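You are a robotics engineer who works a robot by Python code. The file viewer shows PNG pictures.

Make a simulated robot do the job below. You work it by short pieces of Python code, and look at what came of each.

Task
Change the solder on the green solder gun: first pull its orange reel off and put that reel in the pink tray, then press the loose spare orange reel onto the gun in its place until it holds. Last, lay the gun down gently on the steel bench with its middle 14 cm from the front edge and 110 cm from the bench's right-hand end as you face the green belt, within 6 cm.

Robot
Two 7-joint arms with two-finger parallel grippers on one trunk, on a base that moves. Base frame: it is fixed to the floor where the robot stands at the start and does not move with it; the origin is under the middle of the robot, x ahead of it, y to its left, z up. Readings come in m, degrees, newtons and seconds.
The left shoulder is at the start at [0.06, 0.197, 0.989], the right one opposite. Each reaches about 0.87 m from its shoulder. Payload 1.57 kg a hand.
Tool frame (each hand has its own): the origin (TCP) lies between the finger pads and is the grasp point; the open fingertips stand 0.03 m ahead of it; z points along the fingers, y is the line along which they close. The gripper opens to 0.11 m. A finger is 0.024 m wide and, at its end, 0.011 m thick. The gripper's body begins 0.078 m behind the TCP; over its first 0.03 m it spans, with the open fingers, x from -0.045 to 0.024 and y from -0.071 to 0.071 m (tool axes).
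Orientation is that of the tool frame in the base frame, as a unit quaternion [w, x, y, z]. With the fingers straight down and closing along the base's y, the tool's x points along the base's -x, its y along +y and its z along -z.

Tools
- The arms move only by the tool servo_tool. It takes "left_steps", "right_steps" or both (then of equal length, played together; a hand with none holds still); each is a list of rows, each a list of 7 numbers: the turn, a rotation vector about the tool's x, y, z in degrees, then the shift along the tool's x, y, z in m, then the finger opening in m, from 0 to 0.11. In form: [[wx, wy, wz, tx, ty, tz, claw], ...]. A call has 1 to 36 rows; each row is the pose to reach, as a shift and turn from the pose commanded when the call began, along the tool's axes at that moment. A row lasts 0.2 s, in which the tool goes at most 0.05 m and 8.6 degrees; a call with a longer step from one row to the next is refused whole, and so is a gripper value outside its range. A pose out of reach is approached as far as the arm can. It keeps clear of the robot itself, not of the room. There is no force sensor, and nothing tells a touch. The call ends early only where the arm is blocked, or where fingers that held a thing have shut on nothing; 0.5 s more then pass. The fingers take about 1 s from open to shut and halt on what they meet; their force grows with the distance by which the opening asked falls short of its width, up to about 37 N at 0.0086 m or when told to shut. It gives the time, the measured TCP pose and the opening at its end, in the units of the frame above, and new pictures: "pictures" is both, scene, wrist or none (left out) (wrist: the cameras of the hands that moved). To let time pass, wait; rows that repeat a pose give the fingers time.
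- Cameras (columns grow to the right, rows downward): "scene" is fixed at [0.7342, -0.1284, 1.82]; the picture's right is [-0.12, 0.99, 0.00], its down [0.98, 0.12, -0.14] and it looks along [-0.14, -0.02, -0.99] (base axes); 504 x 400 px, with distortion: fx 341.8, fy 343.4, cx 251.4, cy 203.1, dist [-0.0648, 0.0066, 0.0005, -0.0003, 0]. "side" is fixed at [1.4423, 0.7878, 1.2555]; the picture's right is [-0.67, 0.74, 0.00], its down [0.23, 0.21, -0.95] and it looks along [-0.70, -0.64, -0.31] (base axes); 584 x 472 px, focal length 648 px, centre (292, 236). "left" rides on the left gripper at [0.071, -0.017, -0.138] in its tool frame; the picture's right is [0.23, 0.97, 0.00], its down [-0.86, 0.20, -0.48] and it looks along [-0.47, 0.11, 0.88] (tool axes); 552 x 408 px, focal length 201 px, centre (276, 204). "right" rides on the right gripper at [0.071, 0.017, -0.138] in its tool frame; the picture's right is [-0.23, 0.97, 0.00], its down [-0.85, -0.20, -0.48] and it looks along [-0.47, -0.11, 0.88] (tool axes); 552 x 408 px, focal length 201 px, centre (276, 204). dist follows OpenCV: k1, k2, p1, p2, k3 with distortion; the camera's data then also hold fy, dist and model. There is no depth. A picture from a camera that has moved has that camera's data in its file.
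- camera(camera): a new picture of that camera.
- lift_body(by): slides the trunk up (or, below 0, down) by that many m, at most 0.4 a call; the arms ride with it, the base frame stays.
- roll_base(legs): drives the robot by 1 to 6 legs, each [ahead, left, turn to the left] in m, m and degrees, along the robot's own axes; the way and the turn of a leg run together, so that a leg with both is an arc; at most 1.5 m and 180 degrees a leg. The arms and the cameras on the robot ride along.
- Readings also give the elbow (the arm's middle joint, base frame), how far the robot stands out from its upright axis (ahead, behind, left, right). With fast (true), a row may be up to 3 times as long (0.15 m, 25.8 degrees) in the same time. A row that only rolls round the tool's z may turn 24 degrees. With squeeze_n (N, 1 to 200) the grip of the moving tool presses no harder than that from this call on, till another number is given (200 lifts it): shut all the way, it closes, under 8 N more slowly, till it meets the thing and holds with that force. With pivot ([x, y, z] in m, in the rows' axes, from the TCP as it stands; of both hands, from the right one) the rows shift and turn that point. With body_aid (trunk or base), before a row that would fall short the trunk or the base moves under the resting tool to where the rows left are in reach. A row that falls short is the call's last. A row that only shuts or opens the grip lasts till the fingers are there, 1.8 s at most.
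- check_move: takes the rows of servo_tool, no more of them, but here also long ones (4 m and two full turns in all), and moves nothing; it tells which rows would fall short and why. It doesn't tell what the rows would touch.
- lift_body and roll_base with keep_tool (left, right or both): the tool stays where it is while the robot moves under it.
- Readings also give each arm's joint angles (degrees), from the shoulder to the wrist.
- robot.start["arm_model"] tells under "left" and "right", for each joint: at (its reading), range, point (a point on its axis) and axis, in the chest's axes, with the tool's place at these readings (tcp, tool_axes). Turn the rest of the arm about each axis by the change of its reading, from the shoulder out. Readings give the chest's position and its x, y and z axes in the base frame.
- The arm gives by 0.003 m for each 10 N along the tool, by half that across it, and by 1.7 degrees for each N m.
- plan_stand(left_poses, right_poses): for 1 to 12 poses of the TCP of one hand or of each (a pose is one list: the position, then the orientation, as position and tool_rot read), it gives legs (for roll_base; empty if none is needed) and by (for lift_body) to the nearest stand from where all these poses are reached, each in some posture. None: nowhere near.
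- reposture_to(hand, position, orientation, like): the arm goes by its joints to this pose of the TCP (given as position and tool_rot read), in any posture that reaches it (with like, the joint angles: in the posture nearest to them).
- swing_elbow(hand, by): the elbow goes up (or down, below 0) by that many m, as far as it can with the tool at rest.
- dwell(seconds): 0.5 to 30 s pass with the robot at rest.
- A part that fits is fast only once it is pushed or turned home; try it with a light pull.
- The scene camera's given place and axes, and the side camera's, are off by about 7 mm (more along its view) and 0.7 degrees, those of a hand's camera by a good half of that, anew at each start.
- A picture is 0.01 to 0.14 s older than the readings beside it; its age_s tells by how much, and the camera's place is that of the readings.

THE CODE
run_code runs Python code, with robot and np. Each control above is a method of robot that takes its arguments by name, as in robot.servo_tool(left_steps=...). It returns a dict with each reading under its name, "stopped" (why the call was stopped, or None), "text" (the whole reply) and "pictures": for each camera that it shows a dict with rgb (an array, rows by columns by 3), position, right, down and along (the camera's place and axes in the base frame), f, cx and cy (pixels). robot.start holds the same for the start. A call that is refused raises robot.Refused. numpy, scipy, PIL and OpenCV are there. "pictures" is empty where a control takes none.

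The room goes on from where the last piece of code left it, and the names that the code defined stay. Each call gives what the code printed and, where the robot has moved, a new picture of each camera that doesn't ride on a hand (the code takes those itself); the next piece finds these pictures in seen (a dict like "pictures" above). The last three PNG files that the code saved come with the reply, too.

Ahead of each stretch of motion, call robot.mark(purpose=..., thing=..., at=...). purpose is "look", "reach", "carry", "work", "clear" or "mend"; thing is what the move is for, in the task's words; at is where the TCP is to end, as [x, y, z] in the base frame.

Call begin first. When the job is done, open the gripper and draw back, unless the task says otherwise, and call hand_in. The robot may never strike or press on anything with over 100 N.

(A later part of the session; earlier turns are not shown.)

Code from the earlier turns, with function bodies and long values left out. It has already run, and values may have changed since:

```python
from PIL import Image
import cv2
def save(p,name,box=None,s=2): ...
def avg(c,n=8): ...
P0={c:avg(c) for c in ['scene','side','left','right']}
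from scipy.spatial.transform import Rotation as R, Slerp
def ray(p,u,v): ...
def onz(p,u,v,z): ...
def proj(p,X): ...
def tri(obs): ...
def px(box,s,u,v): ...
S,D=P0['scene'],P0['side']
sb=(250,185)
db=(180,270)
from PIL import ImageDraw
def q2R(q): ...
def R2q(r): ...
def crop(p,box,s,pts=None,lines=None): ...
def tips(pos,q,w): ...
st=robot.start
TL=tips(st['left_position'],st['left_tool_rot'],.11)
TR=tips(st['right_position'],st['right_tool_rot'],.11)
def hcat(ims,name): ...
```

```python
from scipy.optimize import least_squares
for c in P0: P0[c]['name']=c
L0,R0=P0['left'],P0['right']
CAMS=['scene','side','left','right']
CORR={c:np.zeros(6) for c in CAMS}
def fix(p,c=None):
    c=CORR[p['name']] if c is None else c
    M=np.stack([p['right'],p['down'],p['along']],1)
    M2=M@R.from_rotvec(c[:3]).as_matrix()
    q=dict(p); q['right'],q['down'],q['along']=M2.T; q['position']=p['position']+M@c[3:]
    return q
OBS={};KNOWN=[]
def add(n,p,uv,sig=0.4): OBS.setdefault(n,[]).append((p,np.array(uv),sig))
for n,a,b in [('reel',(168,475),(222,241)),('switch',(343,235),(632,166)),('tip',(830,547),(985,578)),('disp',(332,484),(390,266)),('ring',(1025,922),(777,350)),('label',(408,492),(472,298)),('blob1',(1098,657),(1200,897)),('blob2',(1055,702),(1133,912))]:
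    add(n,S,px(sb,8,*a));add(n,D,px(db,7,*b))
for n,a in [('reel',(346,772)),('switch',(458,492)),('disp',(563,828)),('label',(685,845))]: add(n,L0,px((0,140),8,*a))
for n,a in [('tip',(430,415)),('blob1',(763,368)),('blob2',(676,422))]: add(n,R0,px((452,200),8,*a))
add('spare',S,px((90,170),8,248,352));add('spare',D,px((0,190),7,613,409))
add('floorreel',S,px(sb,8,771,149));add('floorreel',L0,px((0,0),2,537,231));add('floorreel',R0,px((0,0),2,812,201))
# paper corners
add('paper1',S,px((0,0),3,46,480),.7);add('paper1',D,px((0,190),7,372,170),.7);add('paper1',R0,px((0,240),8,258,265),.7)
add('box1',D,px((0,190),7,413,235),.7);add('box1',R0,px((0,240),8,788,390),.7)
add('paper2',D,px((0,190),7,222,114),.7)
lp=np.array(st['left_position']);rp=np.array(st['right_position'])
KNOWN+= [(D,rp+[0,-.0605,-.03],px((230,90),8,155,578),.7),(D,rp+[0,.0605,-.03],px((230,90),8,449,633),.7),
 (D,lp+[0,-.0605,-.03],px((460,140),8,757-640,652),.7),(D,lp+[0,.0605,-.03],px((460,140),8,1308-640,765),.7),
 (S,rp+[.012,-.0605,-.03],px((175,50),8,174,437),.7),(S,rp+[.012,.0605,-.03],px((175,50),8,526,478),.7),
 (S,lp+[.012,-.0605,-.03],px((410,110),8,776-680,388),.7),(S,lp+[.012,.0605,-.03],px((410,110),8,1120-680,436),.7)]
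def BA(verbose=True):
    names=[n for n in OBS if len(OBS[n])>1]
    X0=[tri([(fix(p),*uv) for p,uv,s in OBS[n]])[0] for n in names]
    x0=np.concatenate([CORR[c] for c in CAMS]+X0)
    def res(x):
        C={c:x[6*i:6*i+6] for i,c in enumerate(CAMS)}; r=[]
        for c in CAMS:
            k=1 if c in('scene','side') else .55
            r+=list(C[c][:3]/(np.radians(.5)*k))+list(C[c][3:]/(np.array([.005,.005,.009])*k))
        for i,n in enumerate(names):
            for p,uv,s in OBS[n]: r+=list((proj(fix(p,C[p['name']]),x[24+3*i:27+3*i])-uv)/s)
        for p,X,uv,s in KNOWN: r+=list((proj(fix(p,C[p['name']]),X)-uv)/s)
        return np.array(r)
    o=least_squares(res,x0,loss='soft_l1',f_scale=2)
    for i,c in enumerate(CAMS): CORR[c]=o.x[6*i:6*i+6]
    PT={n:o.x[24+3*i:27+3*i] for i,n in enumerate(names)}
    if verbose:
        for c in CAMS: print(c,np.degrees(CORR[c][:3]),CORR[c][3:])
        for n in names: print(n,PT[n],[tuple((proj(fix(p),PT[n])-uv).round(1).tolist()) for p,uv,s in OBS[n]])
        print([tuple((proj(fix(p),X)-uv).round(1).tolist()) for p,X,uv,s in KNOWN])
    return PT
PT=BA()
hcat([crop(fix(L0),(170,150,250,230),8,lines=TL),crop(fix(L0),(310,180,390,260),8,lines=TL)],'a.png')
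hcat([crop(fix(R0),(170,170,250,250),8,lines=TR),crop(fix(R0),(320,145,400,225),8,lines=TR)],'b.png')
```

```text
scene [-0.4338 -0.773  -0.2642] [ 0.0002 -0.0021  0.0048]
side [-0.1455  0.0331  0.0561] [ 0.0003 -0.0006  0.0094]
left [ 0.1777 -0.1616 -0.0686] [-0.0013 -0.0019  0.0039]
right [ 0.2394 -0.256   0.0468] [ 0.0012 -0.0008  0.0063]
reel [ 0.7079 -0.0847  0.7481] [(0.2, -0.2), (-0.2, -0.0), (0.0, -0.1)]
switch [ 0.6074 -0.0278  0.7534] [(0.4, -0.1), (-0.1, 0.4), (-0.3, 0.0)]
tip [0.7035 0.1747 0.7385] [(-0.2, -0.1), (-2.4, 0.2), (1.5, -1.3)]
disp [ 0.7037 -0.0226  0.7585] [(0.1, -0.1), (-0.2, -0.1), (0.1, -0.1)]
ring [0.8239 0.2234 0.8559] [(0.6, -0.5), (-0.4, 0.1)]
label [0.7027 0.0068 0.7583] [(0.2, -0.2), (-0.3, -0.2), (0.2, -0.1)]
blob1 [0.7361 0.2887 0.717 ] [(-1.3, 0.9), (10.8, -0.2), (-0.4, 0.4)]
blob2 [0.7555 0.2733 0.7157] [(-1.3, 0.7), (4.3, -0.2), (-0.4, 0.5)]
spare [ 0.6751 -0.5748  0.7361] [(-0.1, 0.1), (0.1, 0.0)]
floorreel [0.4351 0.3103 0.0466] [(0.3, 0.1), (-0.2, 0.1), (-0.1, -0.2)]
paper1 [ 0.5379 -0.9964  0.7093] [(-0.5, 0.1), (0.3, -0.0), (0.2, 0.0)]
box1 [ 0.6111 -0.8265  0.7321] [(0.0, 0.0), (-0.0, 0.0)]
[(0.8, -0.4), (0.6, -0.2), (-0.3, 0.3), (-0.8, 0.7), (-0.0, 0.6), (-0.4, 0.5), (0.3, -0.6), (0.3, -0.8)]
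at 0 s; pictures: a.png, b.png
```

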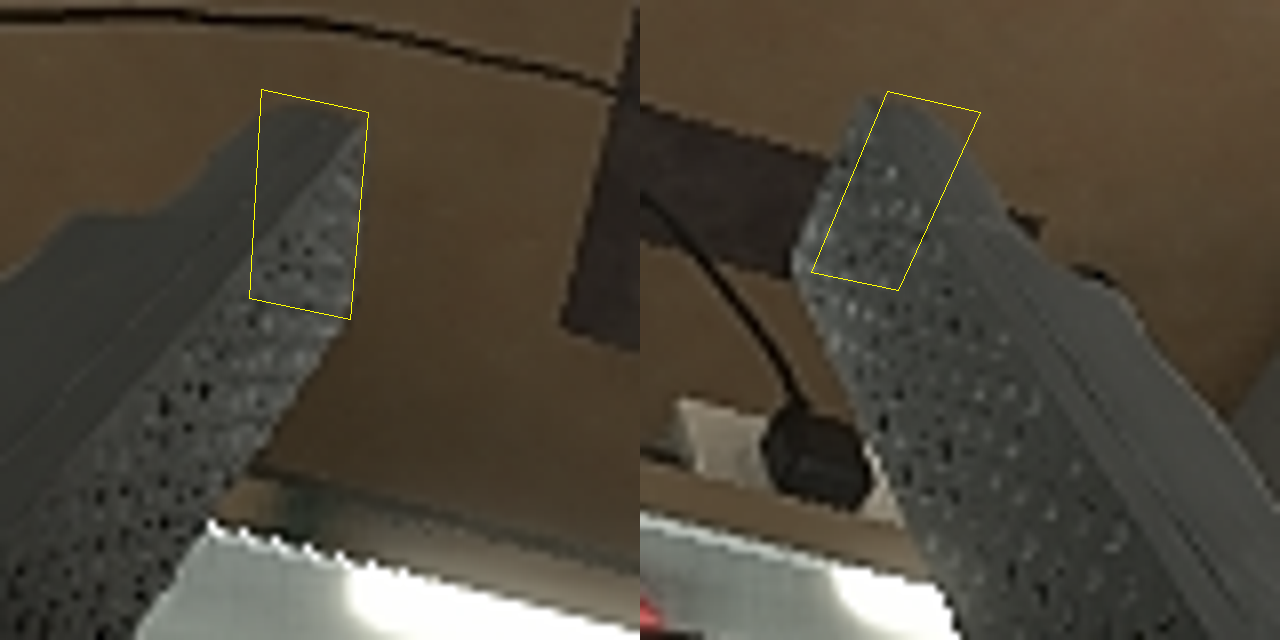

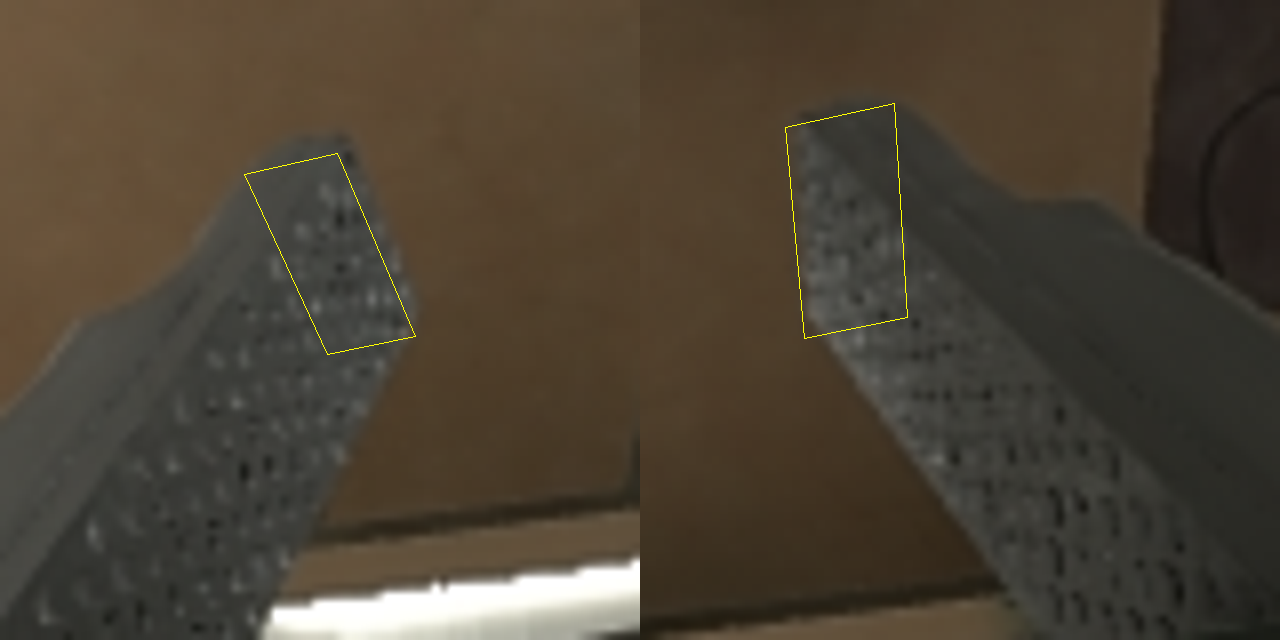

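```python
for n in ['blob1','blob2']: OBS[n]=[o for o in OBS[n] if o[0]['name']!='side']
OBS['tip']=[o for o in OBS['tip'] if o[0]['name']!='right']
KNOWN+=[(L0,lp+[-.012,-.055,-.03],px((170,150),8,365,113),.8),(L0,lp+[.012,-.055,-.03],px((170,150),8,350,318),.8),
(L0,lp+[-.012,.055,-.03],px((310,180),8,868-640,90),.8),(L0,lp+[.012,.055,-.03],px((310,180),8,788-640,270),.8),
(R0,rp+[-.012,-.055,-.03],px((170,170),8,345,127),.8),(R0,rp+[.012,-.055,-.03],px((170,170),8,425,315),.8),
(R0,rp+[-.012,.055,-.03],px((320,145),8,796-640,112),.8),(R0,rp+[.012,.055,-.03],px((320,145),8,808-640,320),.8)]
PT=BA()
Sf,Df,Rf,Lf=fix(S),fix(D),fix(R0),fix(L0)
for zb in (0.70,0.705,0.71):
    print('zb',zb)
    print('corner',onz(Df,*px((0,190),7,218,68),zb),'end',onz(Df,*px((0,190),7,0,113),zb))
    print('end R',onz(Rf,*px((0,240),8,0,568),zb),onz(Rf,*px((0,240),8,110,658),zb))
    print('front side',onz(Df,*px((0,190),7,790,318),zb),onz(Df,*px((0,190),7,1300,541),zb),onz(Df,*px(db,7,1220,498),zb))
    print('front scene',[onz(Sf,*px((0,0),3,u,v),zb) for u,v in[(0,456),(500,549),(1063,663),(1400,733)]])
    print('front L',onz(Lf,*px((0,140),8,0,213),zb),onz(Lf,*px((0,140),8,1170,505),zb),'R',onz(Rf,*px((0,240),8,0,241),zb),onz(Rf,*px((0,240),8,1100,110),zb),onz(Rf,*px((452,200),8,780,36),zb))
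```

```text
scene [-0.389  -0.4794 -0.4438] [-0.0042 -0.0008  0.0056]
side [-0.1473  0.1597  0.3113] [-0.0026 -0.0013  0.0111]
left [ 0.1284 -0.0582 -0.1563] [-0.0003 -0.0016  0.0004]
right [ 0.1356  0.1687 -0.3109] [-0.001   0.0012  0.005 ]
reel [ 0.7086 -0.0841  0.7501] [(-0.0, -0.0), (-0.0, -0.0), (0.0, -0.0)]
switch [ 0.608  -0.0277  0.755 ] [(0.1, -0.0), (0.1, 0.3), (-0.2, 0.1)]
tip [0.7027 0.177  0.7401] [(0.1, -0.1), (-0.1, 0.0)]
disp [ 0.7045 -0.0222  0.7603] [(-0.1, 0.1), (0.0, -0.1), (0.1, -0.0)]
ring [0.8248 0.2228 0.8572] [(0.0, -0.0), (-0.0, 0.0)]
label [0.7036 0.0072 0.76  ] [(-0.1, 0.0), (-0.0, -0.1), (0.1, -0.0)]
blob1 [0.7323 0.2929 0.7213] [(-0.1, 0.0), (0.0, -0.0)]
blob2 [0.7518 0.2779 0.7198] [(-0.0, 0.0), (0.0, -0.0)]
spare [ 0.6764 -0.5699  0.7407] [(0.0, -0.0), (-0.0, -0.0)]
floorreel [0.4337 0.3129 0.0511] [(0.0, 0.1), (-0.1, 0.0), (0.0, -0.1)]
paper1 [ 0.5418 -0.984   0.7161] [(0.0, 0.0), (0.0, 0.1), (-0.1, 0.1)]
box1 [ 0.6132 -0.8172  0.7382] [(-0.0, -0.0), (0.0, -0.0)]
[(0.2, -0.1), (0.1, 0.1), (0.1, -0.1), (-0.3, 0.0), (0.1, 0.1), (-0.2, 0.1), (0.1, -0.2), (-0.2, -0.2), (0.2, 0.2), (-0.3, -0.2), (-0.3, 0.1), (0.4, -0.2), (0.5, 0.3), (-0.2, -0.2), (-0.5, -0.0), (0.1, 0.2)]
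zb 0.7
corner [ 0.4753 -1.2528  0.7   ] end [ 0.5798 -1.2525  0.7   ]
end R [ 0.6709 -1.2444  0.7   ] [ 0.7298 -1.251   0.7   ]
front side [ 0.5116 -0.7208  0.7   ] [ 0.535  -0.3788  0.7   ] [0.5714 0.1483 0.7   ]
front scene [array([ 0.5173, -1.061 ,  0.7   ]), array([ 0.5521, -0.4517,  0.7   ]), array([0.5972, 0.1803, 0.7   ]), array([0.626 , 0.5626, 0.7   ])]
front L [ 0.5916 -0.1761  0.7   ] [0.6111 0.1019 0.7   ] R [ 0.5236 -1.0913  0.7   ] [ 0.5536 -0.694   0.7   ] [0.6267 0.2816 0.7   ]
zb 0.705
corner [ 0.484  -1.2345  0.705 ] end [ 0.5875 -1.2341  0.705 ]
end R [ 0.666 -1.232  0.705] [ 0.7241 -1.2385  0.705 ]
front side [ 0.52   -0.7073  0.705 ] [ 0.5431 -0.3683  0.705 ] [0.5792 0.154  0.705 ]
front scene [array([ 0.5183, -1.0569,  0.705 ]), array([ 0.5529, -0.4502,  0.705 ]), array([0.5978, 0.1789, 0.705 ]), array([0.6264, 0.5595, 0.705 ])]
front L [ 0.5884 -0.1695  0.705 ] [0.6076 0.1048 0.705 ] R [ 0.5206 -1.0808  0.705 ] [ 0.5502 -0.6886  0.705 ] [0.6224 0.2747 0.705 ]
zb 0.71
corner [ 0.4927 -1.2161  0.71  ] end [ 0.5953 -1.2158  0.71  ]
end R [ 0.6611 -1.2195  0.71  ] [ 0.7185 -1.226   0.71  ]
front side [ 0.5283 -0.6937  0.71  ] [ 0.5513 -0.3579  0.71  ] [0.5871 0.1597 0.71  ]
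front scene [array([ 0.5193, -1.0527,  0.71  ]), array([ 0.5537, -0.4488,  0.71  ]), array([0.5984, 0.1775, 0.71  ]), array([0.6269, 0.5564, 0.71  ])]
front L [ 0.5853 -0.163   0.71  ] [0.6042 0.1078 0.71  ] R [ 0.5176 -1.0703  0.71  ] [ 0.5468 -0.6831  0.71  ] [0.618  0.2677 0.71  ]
at 0 s; pictures: none, as the robot has not moved
```

```python
zb=0.7165
print('corner',onz(Df,*px((0,190),7,218,68),zb),'end',onz(Df,*px((0,190),7,0,113),zb))
print('end R',onz(Rf,*px((0,240),8,0,568),zb),onz(Rf,*px((0,240),8,110,658),zb))
F=np.array([onz(Df,*px((0,190),7,790,318),zb),onz(Df,*px((0,190),7,1300,541),zb),onz(Df,*px(db,7,1220,498),zb)]+[onz(Sf,*px((0,0),3,u,v),zb) for u,v in[(0,456),(500,549),(1063,663),(1400,733)]]+[onz(Lf,*px((0,140),8,0,213),zb),onz(Lf,*px((0,140),8,1170,505),zb),onz(Rf,*px((0,240),8,0,241),zb),onz(Rf,*px((0,240),8,1100,110),zb),onz(Rf,*px((452,200),8,780,36),zb)])
k=np.polyfit(F[:,1],F[:,0],1);print(k,np.degrees(np.arctan(k[0])),F[:,0]-np.polyval(k,F[:,1]))
eL=np.array([k[0],1,0]);eL/=np.linalg.norm(eL);eD=np.array([eL[1],-eL[0],0])
corner=np.array([np.polyval(k,-1.188),-1.188,zb])
goal=corner+1.10*eL+.14*eD;print('goal',goal)
g=lambda u,v,z:onz(Sf,*px(sb,8,u,v),z)
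for n,a in dict(reelL=(118,475,.75),reelR=(220,475,.75),reelT=(168,424,.75),reelB=(168,527,.75),rear=(224,480,.74),nose=(568,518,.74),bodyT=(330,414,.745),bodyB=(330,557,.745),b2T=(470,445,.74),b2B=(470,555,.74),hTL=(273,215,.75),hTR=(362,222,.75),hBL=(306,415,.75),hBR=(392,420,.75),trigTL=(390,362,.745),trigTR=(438,360,.745),trigBR=(440,432,.745),tip=(830,547,.74)).items(): print(n,g(*a))
for a,b in [((610,300),(960,408)),((975,365),(1205,515)),((890,790),(715,668)),((522,712),(500,540))]:
    print('tray',tri([(Sf,*px((90,170),8,*a)),(Df,*px((0,190),7,*b))]))
print('plug',ray(Lf,*px((0,0),2,663,474)), tri([(Lf,*px((0,0),2,663,474)),(Rf,1100/2,320/2)]))
th=np.linspace(0,2*np.pi,40)
def circ(c,r): return [np.array(c)+[r*np.cos(t),r*np.sin(t),0] for t in th]
crop(Sf,(140,170,400,320),5,lines=[circ(goal,.06)],pts=[goal]).save('a.png')
hcat([crop(Df,(190,290,240,345),14,lines=[circ([.7086,-.0841,z],.0195) for z in(.7485,.724)]),crop(Df,(65,230,115,285),14,lines=[circ([.6764,-.5699,z],.0195) for z in(.7407,.7165)])],'b.png')
crop(Lf,(25,205,85,255),16,lines=[circ([.7086,-.0841,z],.0195) for z in(.7485,.724)]).save('c.png')
```

```text
corner [ 0.504  -1.1922  0.7165] end [ 0.6053 -1.1919  0.7165]
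end R [ 0.6548 -1.2034  0.7165] [ 0.7111 -1.2097  0.7165]
[0.0702 0.5891] 4.014008774989455 [-0.0025 -0.0031 -0.0036  0.0049 -0.003  -0.0023 -0.0003  0.0028  0.0028
 -0.0014  0.0006  0.0051]
goal [ 0.7224 -0.1005  0.7165]
reelL [ 0.7111 -0.1033  0.75  ]
reelR [ 0.706  -0.0642  0.75  ]
reelT [ 0.6891 -0.0865  0.75  ]
reelB [ 0.7283 -0.0817  0.75  ]
rear [ 0.7074 -0.0617  0.74  ]
nose [0.7048 0.0734 0.74  ]
bodyT [ 0.677  -0.0241  0.745 ]
bodyB [ 0.7316 -0.0177  0.745 ]
b2T [0.6816 0.0322 0.74  ]
b2B [0.7238 0.0369 0.74  ]
hTL [ 0.6033 -0.0558  0.75  ]
hTR [ 0.6015 -0.0208  0.75  ]
hBL [ 0.6788 -0.0339  0.75  ]
hBR [ 0.6764 -0.0005  0.75  ]
trigTL [ 0.6539 -0.0032  0.745 ]
trigTR [0.6507 0.0154 0.745 ]
trigBR [0.6784 0.0192 0.745 ]
tip [0.703  0.1767 0.74  ]
tray (array([ 0.6383, -0.4209,  0.7654]), [array([ 0.2, -0.2]), array([-0.4,  0. ])])
tray (array([ 0.6471, -0.2775,  0.7666]), [array([-0.4,  0.4]), array([ 0.8, -0. ])])
tray (array([ 0.8111, -0.2867,  0.7648]), [array([-0.5,  0.5]), array([1.1, 0.1])])
tray (array([ 0.7986, -0.4296,  0.7635]), [array([ 0.3, -0.3]), array([-0.6, -0. ])])
plug (array([0.3454, 0.3327, 1.087 ]), array([ 0.5144,  0.3877, -0.7649])) (array([0.7419, 0.6569, 0.4101]), [array([  0.7, -12.2]), array([ 6.5, 12.6])])
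at 0 s; pictures: a.png, b.png, c.png
```

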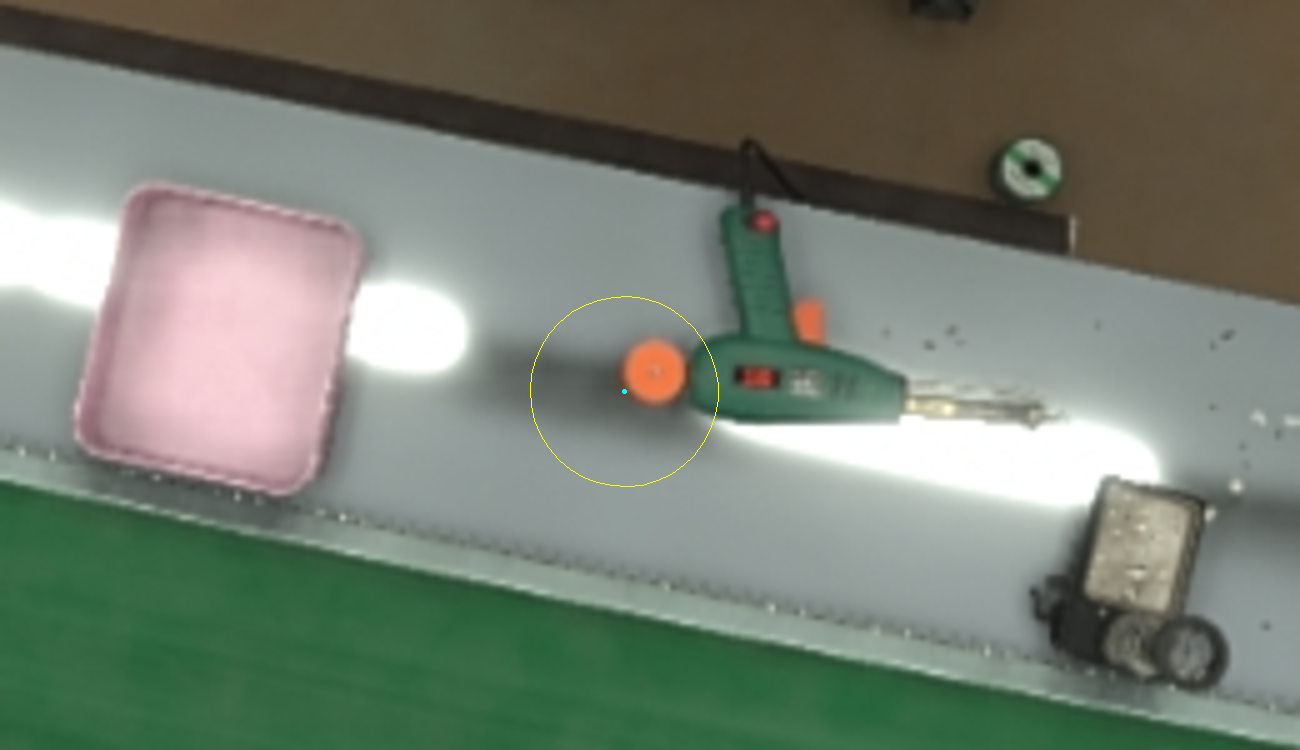

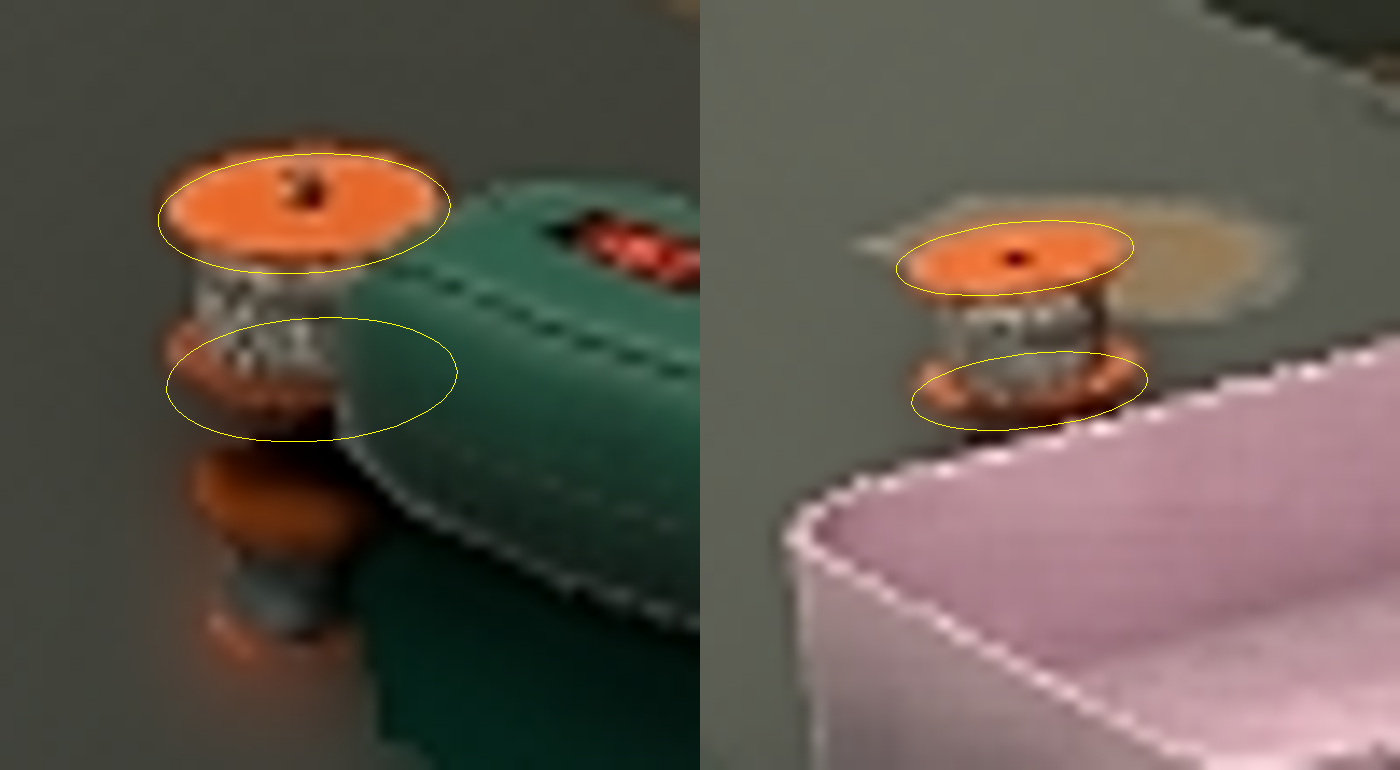

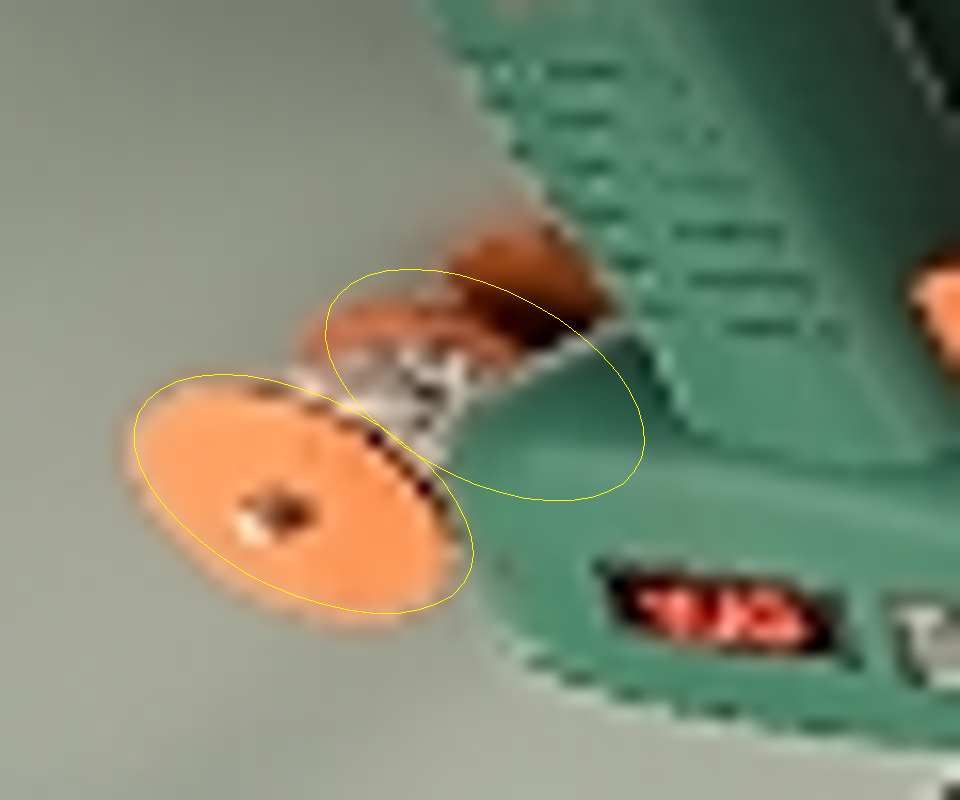

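```python
RD=q2R([0,0,1,0])
def ori(yaw,pitch=0): return R.from_euler('z',yaw,degrees=True)*R.from_euler('y',-pitch,degrees=True)*RD
print(ori(16,40).as_matrix(), ori(90).as_matrix())
print('wheels',onz(Sf,757/3,492/3,.05),onz(Sf,990/3,521/3,.05),onz(Sf,1012/3,490/3,.05))
print('legs',onz(Rf,260,193,0),onz(Rf,152,209,0),onz(Lf,110,146,0))
print('chest front',onz(Sf,960/3,250/3,.86))
Lp=[[.615,-.035,.75]+R2q(ori(16,40)),[.66,-.16,.78]+R2q(ori(16,40))]
Rp=[[.7086,-.084,z]+R2q(ori(92)) for z in(.755,.86)]+[[.676,-.57,z]+R2q(ori(92)) for z in(.745,.85)]+[[.72,-.35,.75]+R2q(ori(92))]
print(robot.plan_stand(left_poses=Lp,right_poses=Rp))
```

```text
[[-0.7364 -0.2756  0.6179]
 [-0.2112  0.9613  0.1772]
 [-0.6428 -0.     -0.766 ]] [[-0. -1.  0.]
 [-1.  0.  0.]
 [-0.  0. -1.]]
wheels [ 0.2898 -0.1989  0.05  ] [0.288  0.2149 0.05  ] [0.2272 0.2484 0.05  ]
legs [ 0.766  -0.4743  0.    ] [ 0.7231 -1.166   0.    ] [ 0.778  -0.4763  0.    ]
chest front [ 0.2221 -0.      0.86  ]
{'stopped': None, 'text': 'legs: [[0.225, -0.075, 0.0]]\nby: 0.0', 'legs': [[0.225, -0.075, 0.0]], 'by': 0.0, 'pictures': {}}
at 0 s; pictures: scene, side
```

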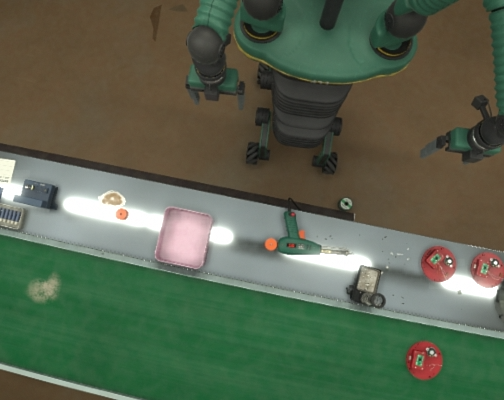

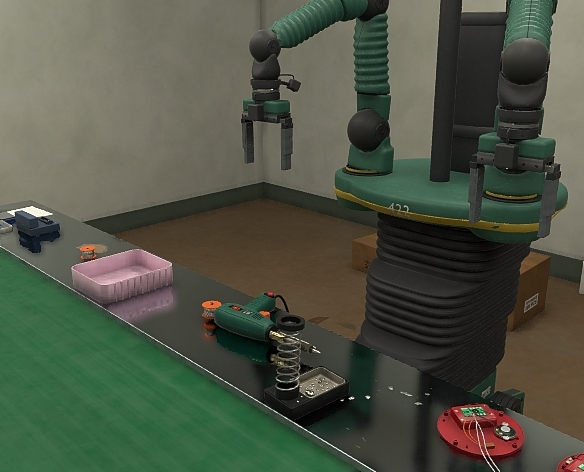

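```python
def rows_from(p0,r0,poses):
    return [list(np.degrees((r0.inv()*r).as_rotvec()))+list(r0.inv().apply(np.array(p)-p0))+[float(w)] for p,r,w in poses]
def bez(ctrl,t):
    c=[np.array(x,float) for x in ctrl]
    while len(c)>1: c=[(1-t)*a+t*b for a,b in zip(c,c[1:])]
    return c[0]
def ease(t,a=.25):
    v=1/(1-a)
    return v*t*t/(2*a) if t<a else (1-v*(1-t)**2/(2*a) if t>1-a else v*(t-a/2))
def path(ctrl,r0,r1,w0,w1,n,rspan=(0,1),wspan=(0,1),a=.25):
    ts=np.linspace(0,1,400);pts=np.array([bez(ctrl,t) for t in ts]);s=np.r_[0,np.cumsum(np.linalg.norm(np.diff(pts,axis=0),axis=1))]+ts*1e-9;s/=s[-1]
    out=[];rv=(r0.inv()*r1).as_rotvec()
    for i in range(1,n+1):
        e=ease(i/n,a);p=np.array([np.interp(e,s,pts[:,j]) for j in range(3)])
        fr=np.clip((e-rspan[0])/(rspan[1]-rspan[0]),0,1);fw=np.clip((e-wspan[0])/(wspan[1]-wspan[0]),0,1)
        out.append((p,r0*R.from_rotvec(rv*fr),w0+(w1-w0)*fw))
    return out
for b in ([.14,-.10,0],[.17,-.10,0],[.2,-.1,0]):
    b=np.array(b)
    l=path([lp,np.array([.56,-.05,.9])-b,np.array([.615,-.035,.75])-b],RD,ori(16,40),.11,.06,14)+[(np.array([.615,-.035,.75])-b,ori(16,40),.03)]*7+[(np.array([.66,-.16,.78])-b,ori(16,40),.03)]
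    r=path([rp,np.array([.7086,-.084,.92])-b,np.array([.7086,-.084,.755])-b],RD,ori(92),.11,.06,14)+[(np.array(x)-b,ori(y),.03) for x,y in [([.7086,-.084,.85],92),([.72,-.35,.83],92),([.72,-.35,.75],92),([.676,-.57,.85],92),([.676,-.57,.745],92),([.7086,-.084,.85],92),([.6,-.4,.9],92),([.6,-.4,.9],92)]]
    print(b,robot.check_move(left_steps=rows_from(lp,RD,l),right_steps=rows_from(rp,RD,r)))
```

```text
[ 0.14 -0.1   0.  ] {'stopped': None, 'text': 'every row is in reach', 'every row is in reach': '', 'pictures': {}}
[ 0.17 -0.1   0.  ] {'stopped': None, 'text': 'every row is in reach', 'every row is in reach': '', 'pictures': {}}
[ 0.2 -0.1  0. ] {'stopped': None, 'text': 'every row is in reach', 'every row is in reach': '', 'pictures': {}}
at 0 s; pictures: scene, side
```

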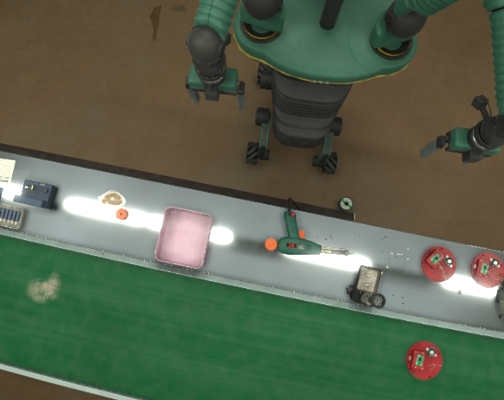

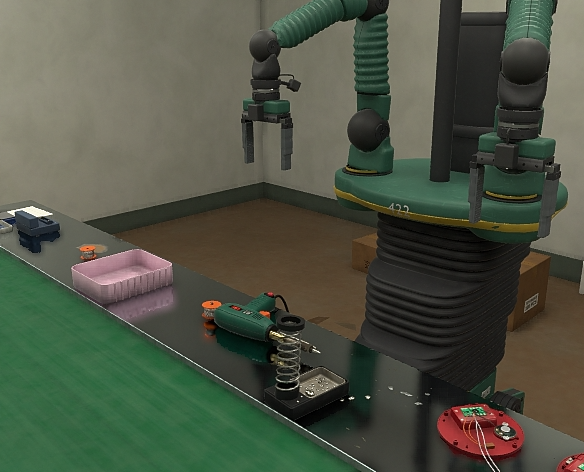

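```python
robot.mark(purpose='reach',thing='green solder gun',at=[.615,-.035,.75])
ST=robot.roll_base(legs=[[.16,-.10,0]]);print(ST['text'])
def snap(cs=('scene','side','left','right'),n=4):
    o={}
    for c in cs:
        o[c]=avg(c,n);o[c]['name']=c
    return o
P1=snap()
save(P1['left'],'a.png',s=2);save(P1['right'],'b.png',s=2)
```

```text
time_s: 2.1
left_position: [0.5805, 0.2498, 0.9494]
left_tool_rot: [-0.001, 0.001, 1.0, 0.0]
left_width: 0.1101
left_joint angles: [25.2, 10.5, 2.5, 103.4, -0.5, 66.1, -22.6]
left_elbow: [0.3049, 0.133, 1.2885]
right_position: [0.5133, -0.3808, 0.9601]
right_tool_rot: [0.0, 0.001, 1.0, 0.0]
right_width: 0.1102
right_joint angles: [11.9, -5.3, -3.7, 120.0, -0.4, 65.3, -15.4]
right_elbow: [0.2279, -0.3004, 1.304]
trunk travel left (down, up): [-0.484, 0.506]
robot x, y, heading: [0.1595, -0.1009, -0.4]
stands out: [0.468, 0.313, 0.421, 0.35]
chest position: [0.1629, -0.0991, 0.9881]
chest axes: [[1.0, -0.0012, -0.0011], [0.0012, 1.0, -0.0002], [0.0011, 0.0002, 1.0]]
at 2 s; pictures: scene, side, a.png, b.png
```

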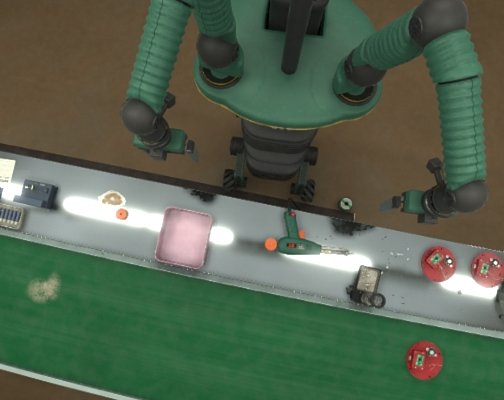

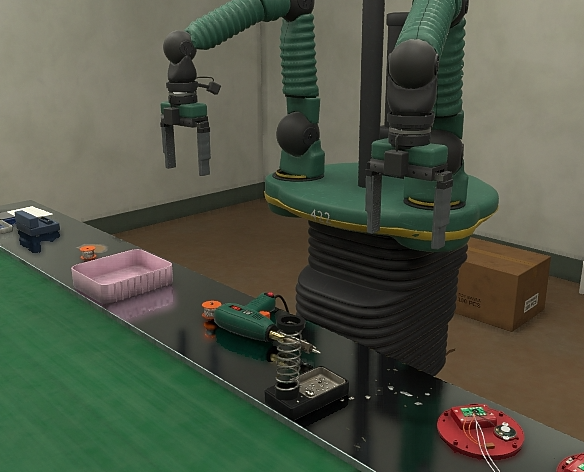

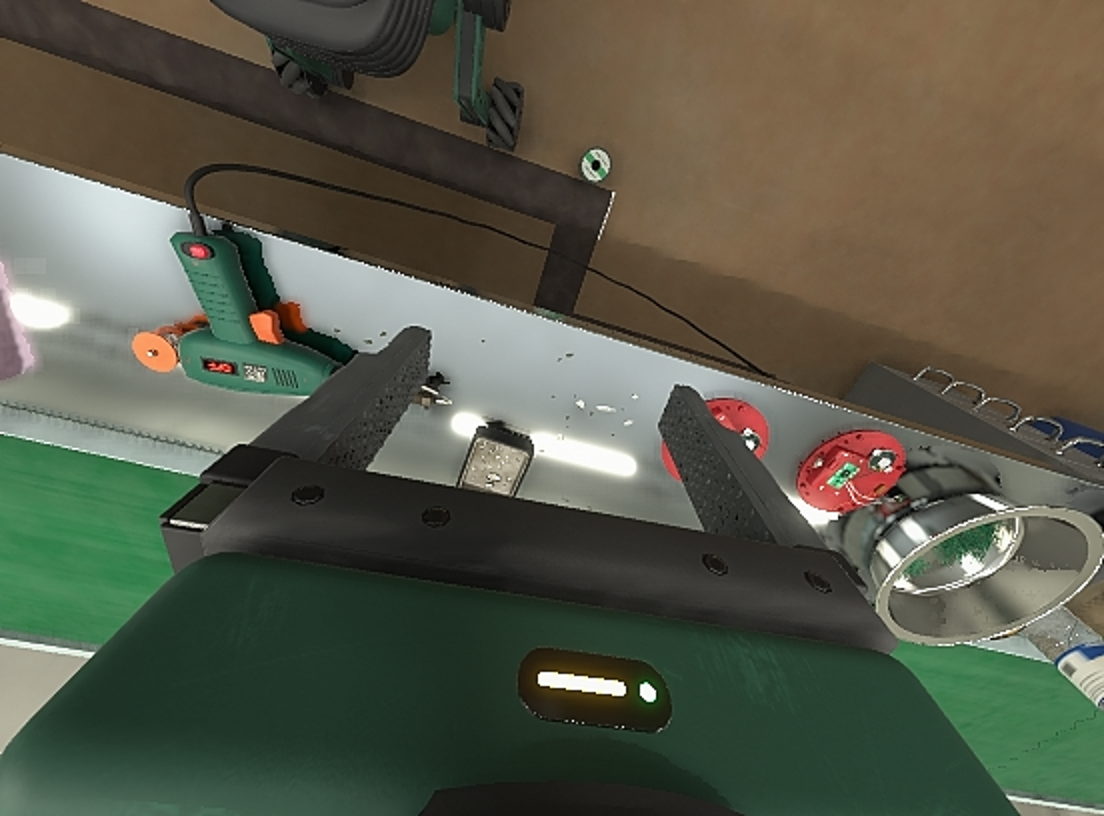

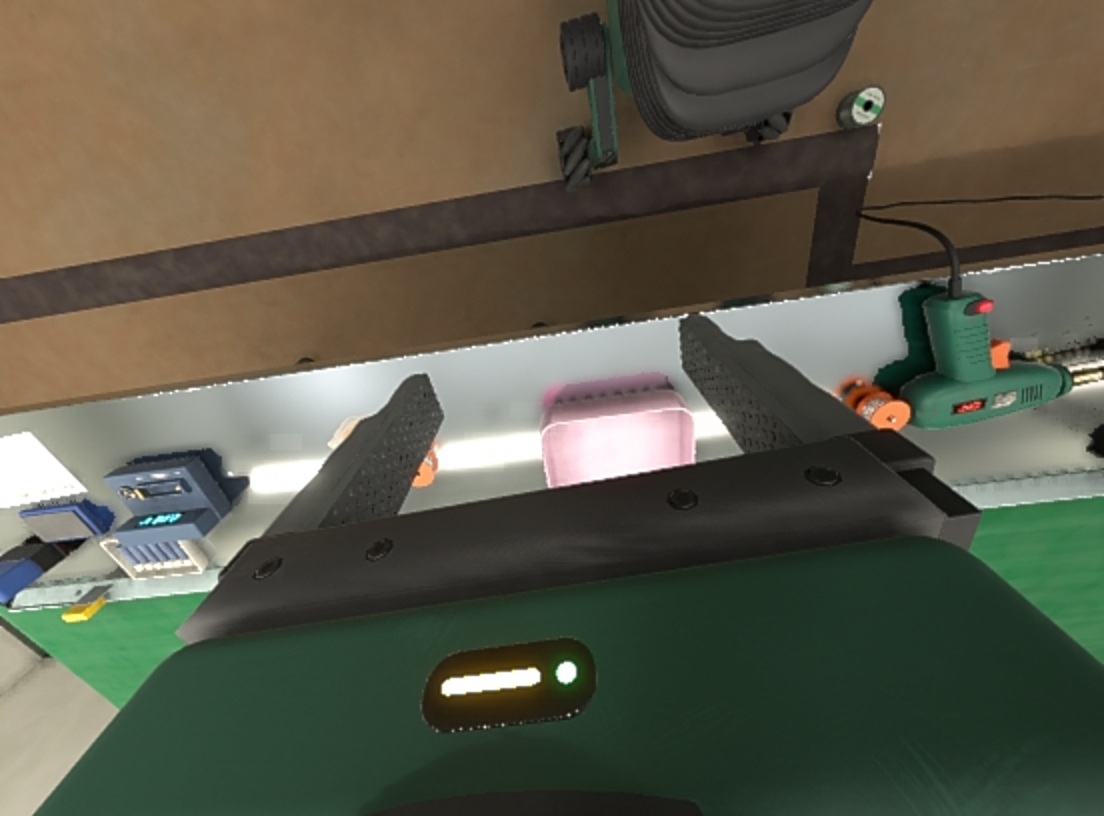

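```python
L1,R1=P1['left'],P1['right']
pts=[PT[n] for n in('reel','switch','disp','label')]
crop(fix(L1),(55,90,195,210),9,pts=pts).save('a.png')
crop(fix(R1),(410,125,552,230),9,pts=pts).save('b.png')
```

```text
at 2 s; pictures: a.png, b.png
```

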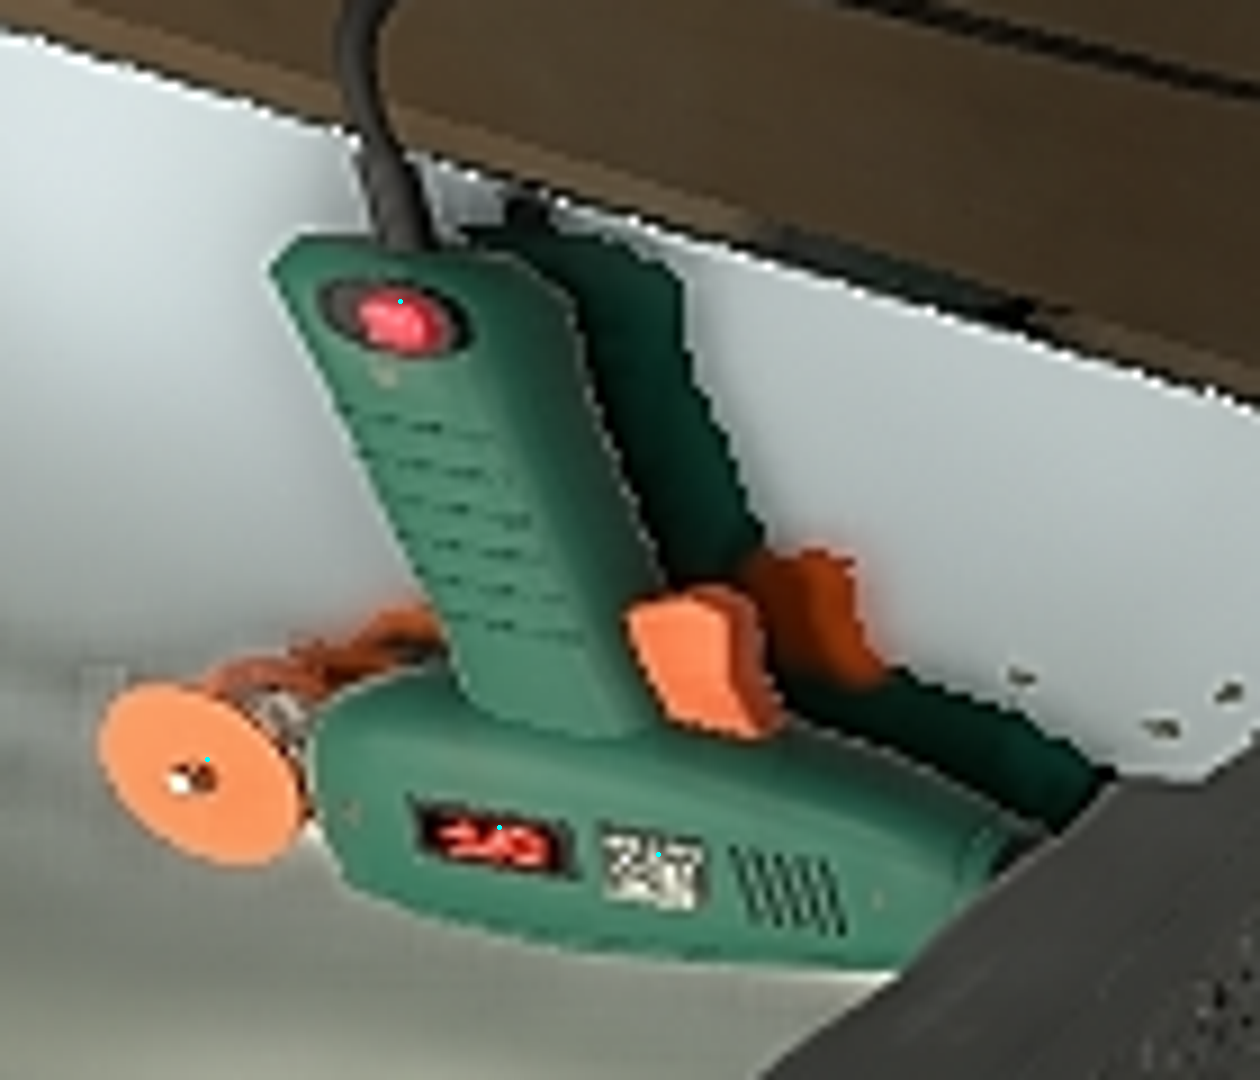

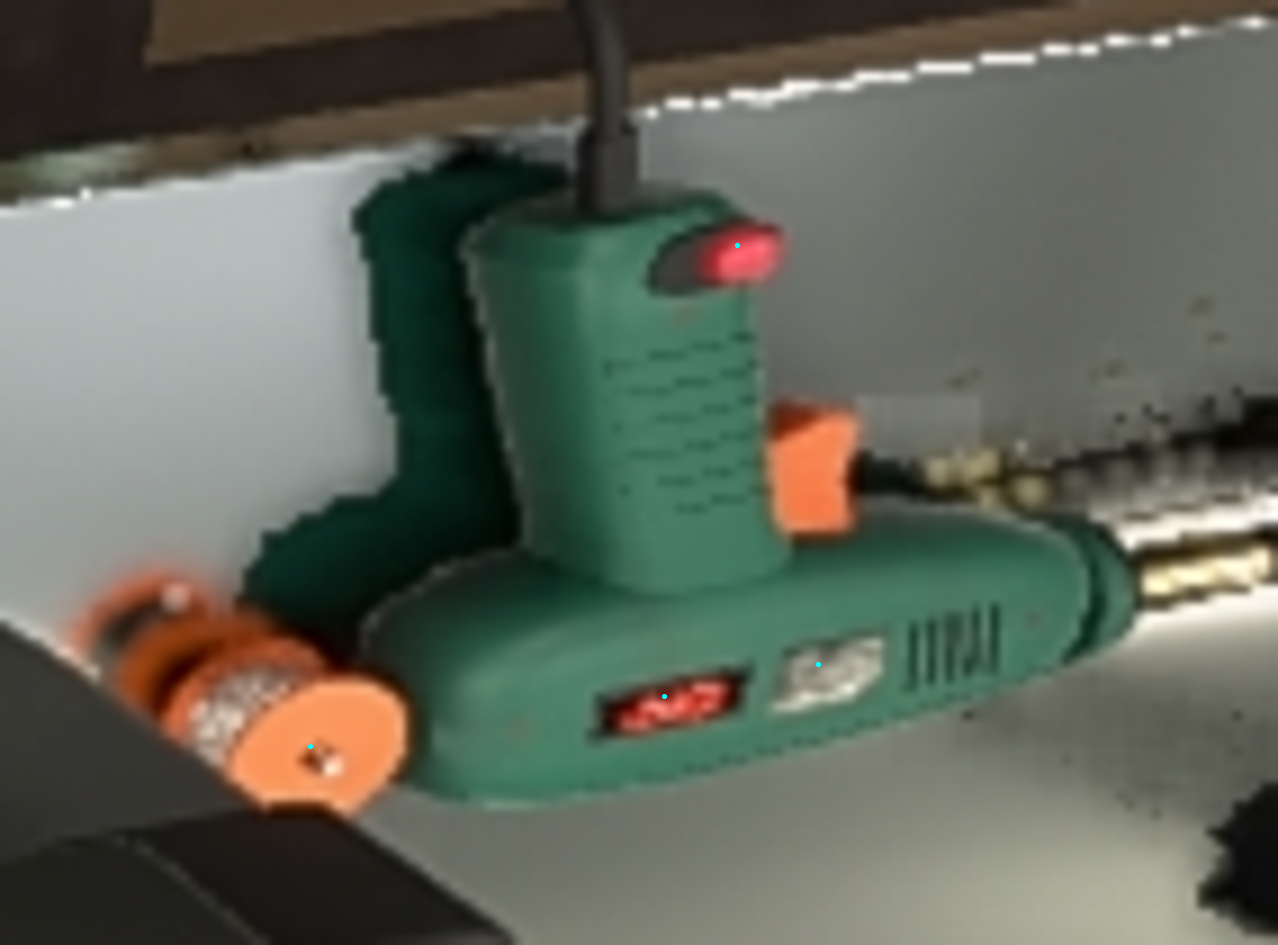

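```python
for a,b in((L0,L1),(R0,R1)):
    print(b['position']-a['position'],b['right'],b['down'],b['along'])
for n,a in [('reel',(198,775)),('switch',(398,322)),('disp',(492,842)),('label',(652,869))]: add(n,L1,px((55,90),9,*a))
for n,a in [('reel',(318,753)),('switch',(742,253)),('disp',(670,704)),('label',(829,674))]: add(n,R1,px((410,125),9,*a))
for n,a,b in [('screw1',(350,812),(516,725)),('screw2',(879,898),(1036,620)),('screw3',(386,375),(683,319))]:
    add(n,L1,px((55,90),9,*a));add(n,R1,px((410,125),9,*b))
add('floorreel',L1,px((0,0),2,596,164));add('floorreel',R1,px((0,0),2,868,105))
add('paper1',R1,px((0,0),2,30,431),.7)
PT=BA()
Sf,Df=fix(S),fix(D)
for n,a in dict(hTL=(273,215,.745),hTR=(362,222,.745),hBL=(306,415,.745),hBR=(392,420,.745),trigTL=(390,362,.745),trigTR=(438,360,.745)).items(): print(n,onz(Sf,*px(sb,8,*a[:2]),a[2]))
print('trig',tri([(fix(L1),*px((55,90),9,722,603)),(fix(R1),*px((410,125),9,860,410))]), onz(fix(L1),*px((55,90),9,625,605),.745))
```

```text
[ 0.1627 -0.1008  0.001 ] [-0.2268  0.9739 -0.0002] [0.8551 0.1992 0.4787] [ 0.4663  0.1083 -0.878 ]
[ 0.1611 -0.0989  0.0011] [ 0.2296  0.9733 -0.0015] [ 0.8554 -0.201   0.4774] [ 0.4644 -0.1109 -0.8786]
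scene [-0.6018 -0.5568 -0.3544] [-0.0039 -0.0031  0.0031]
side [-0.3096  0.2093  0.5039] [-0.0051 -0.0054  0.0073]
left [-0.1677 -0.0745 -0.1496] [ 0.0001 -0.0027 -0.0006]
right [-0.0269  0.0075 -0.2511] [-0.0005  0.0009  0.005 ]
reel [ 0.7108 -0.085   0.7516] [(0.0, 0.0), (0.0, -0.1), (-0.1, 0.6), (0.3, -0.6), (-0.2, 0.2)]
switch [ 0.6105 -0.0284  0.7555] [(0.1, 0.1), (-0.1, 0.5), (-0.0, 0.9), (-0.1, -0.8), (0.1, 0.0)]
tip [0.7052 0.1764 0.7411] [(0.1, -0.1), (-0.1, 0.0)]
disp [ 0.7068 -0.0232  0.7615] [(-0.2, 0.1), (-0.1, -0.1), (-0.0, 0.5), (0.2, -0.6), (-0.0, 0.0)]
ring [0.8271 0.2221 0.8589] [(-0.0, 0.0), (0.0, -0.0)]
label [0.7061 0.0066 0.7615] [(-0.0, 0.1), (-0.0, -0.2), (0.0, 0.6), (0.2, -0.4), (-0.1, -0.1)]
blob1 [0.7353 0.2931 0.7197] [(-0.2, 0.1), (0.1, -0.1)]
blob2 [0.7549 0.278  0.7182] [(-0.1, 0.1), (0.1, -0.1)]
spare [ 0.6778 -0.5716  0.742 ] [(0.0, -0.0), (-0.0, -0.0)]
floorreel [0.4385 0.3126 0.0477] [(0.0, 0.1), (-0.4, 0.1), (0.2, 0.1), (0.3, 0.0), (-0.3, -0.2)]
paper1 [ 0.5423 -0.9865  0.7165] [(0.1, 0.0), (-0.0, 0.2), (0.7, -0.0), (-0.7, 0.1)]
box1 [ 0.6136 -0.8201  0.739 ] [(-0.0, -0.0), (0.0, -0.0)]
screw1 [ 0.708  -0.051   0.7594] [(0.1, -0.5), (0.1, 0.6)]
screw2 [0.7048 0.0479 0.7585] [(0.0, -0.1), (0.0, 0.1)]
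screw3 [ 0.6226 -0.034   0.7534] [(-0.0, 0.1), (-0.0, -0.1)]
[(0.5, 0.1), (0.4, 0.2), (0.3, -0.2), (-0.3, -0.2), (0.3, -0.1), (-0.0, -0.1), (0.1, -0.8), (-0.2, -0.9), (0.1, 0.6), (-0.3, 0.1), (-1.0, 0.3), (-0.2, -0.2), (0.5, 0.2), (-0.0, -0.4), (-0.5, -0.3), (0.2, -0.1)]
hTL [ 0.6047 -0.0561  0.745 ]
hTR [ 0.6029 -0.0209  0.745 ]
hBL [ 0.6807 -0.0341  0.745 ]
hBR [ 0.6783 -0.0005  0.745 ]
trigTL [ 0.656  -0.0038  0.745 ]
trigTR [0.6529 0.0148 0.745 ]
trig (array([0.6556, 0.0142, 0.7444]), [array([-0. ,  0.1]), array([ 0., -0.])]) [ 0.6599 -0.0036  0.745 ]
at 2 s; pictures: none, as the robot has not moved
```

```python
CMD={'left':[np.array([.5804,.2496,.9503]),RD,.11],'right':[np.array([.5133,-.3797,.9607]),RD,.11]}
LOG=[]
def go(left=None,right=None,**kw):
    global ST
    a={}
    if left and right:
        n=max(len(left),len(right)); left=left+[left[-1]]*(n-len(left)); right=right+[right[-1]]*(n-len(right))
    for h,ps in(('left',left),('right',right)):
        if ps: a[h+'_steps']=rows_from(CMD[h][0],CMD[h][1],ps)
    c=robot.check_move(**a)
    if 'every row is in reach' not in c['text']:
        print('NOT MOVED',c['text']);return False
    ST=robot.servo_tool(**a,**kw)
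    for h,ps in(('left',left),('right',right)):
        if ps: CMD[h]=[np.array(ps[-1][0]),ps[-1][1],ps[-1][2]]
    print('t',ST['time_s'],'stopped',ST['stopped'],'chest',ST['chest position'])
    for h in CMD:
        e=np.array(ST[h+'_position'])-CMD[h][0];er=np.degrees((q2R(ST[h+'_tool_rot'])*CMD[h][1].inv()).as_rotvec())
        print(h,'cmd',CMD[h][0],'err mm',(e*1000).round(1),'deg',er.round(2),'w',ST[h+'_width'],ST[h+'_joint angles'])
    LOG.append((ST,{h:list(CMD[h]) for h in CMD}))
    if ST['stopped']: print(ST['text'])
    return ST['stopped'] is None
uH=np.array([np.cos(np.radians(15.7)),np.sin(np.radians(15.7)),0])
GL=np.array([.6247,-.0327,.752]);RL=ori(15.7,40);RR=ori(95)
preL=GL-.015*uH+[0,0,.06];preR=np.array([.7105,-.085,.825])
robot.mark(purpose='reach',thing='green solder gun and its orange reel',at=list(GL))
l=path([CMD['left'][0],preL+[-.01,0,.1],preL],RD,RL,.11,.065,16,rspan=(0,.9))
r=path([CMD['right'][0],preR+[0,0,.1],preR],RD,RR,.11,.062,16)
go(l,r)
P2=snap()
save(P2['left'],'a.png',s=2);save(P2['right'],'b.png',s=2)
```

```text
t 6.5 stopped None chest [0.1626, -0.1004, 0.9877]
left cmd [ 0.6103 -0.0368  0.812 ] err mm [-1.2 -0.7  3. ] deg [ 0.14 -0.11 -0.25] w 0.0652 [-9.0, 22.2, 30.3, 136.8, -98.0, 41.2, 139.3]
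right cmd [ 0.7105 -0.085   0.825 ] err mm [-1.3 -0.3  0.3] deg [-0.01  0.16 -0.06] w 0.0621 [-11.9, 45.5, 19.3, 74.6, -15.5, 62.4, -62.0]
at 7 s; pictures: scene, side, a.png, b.png
```

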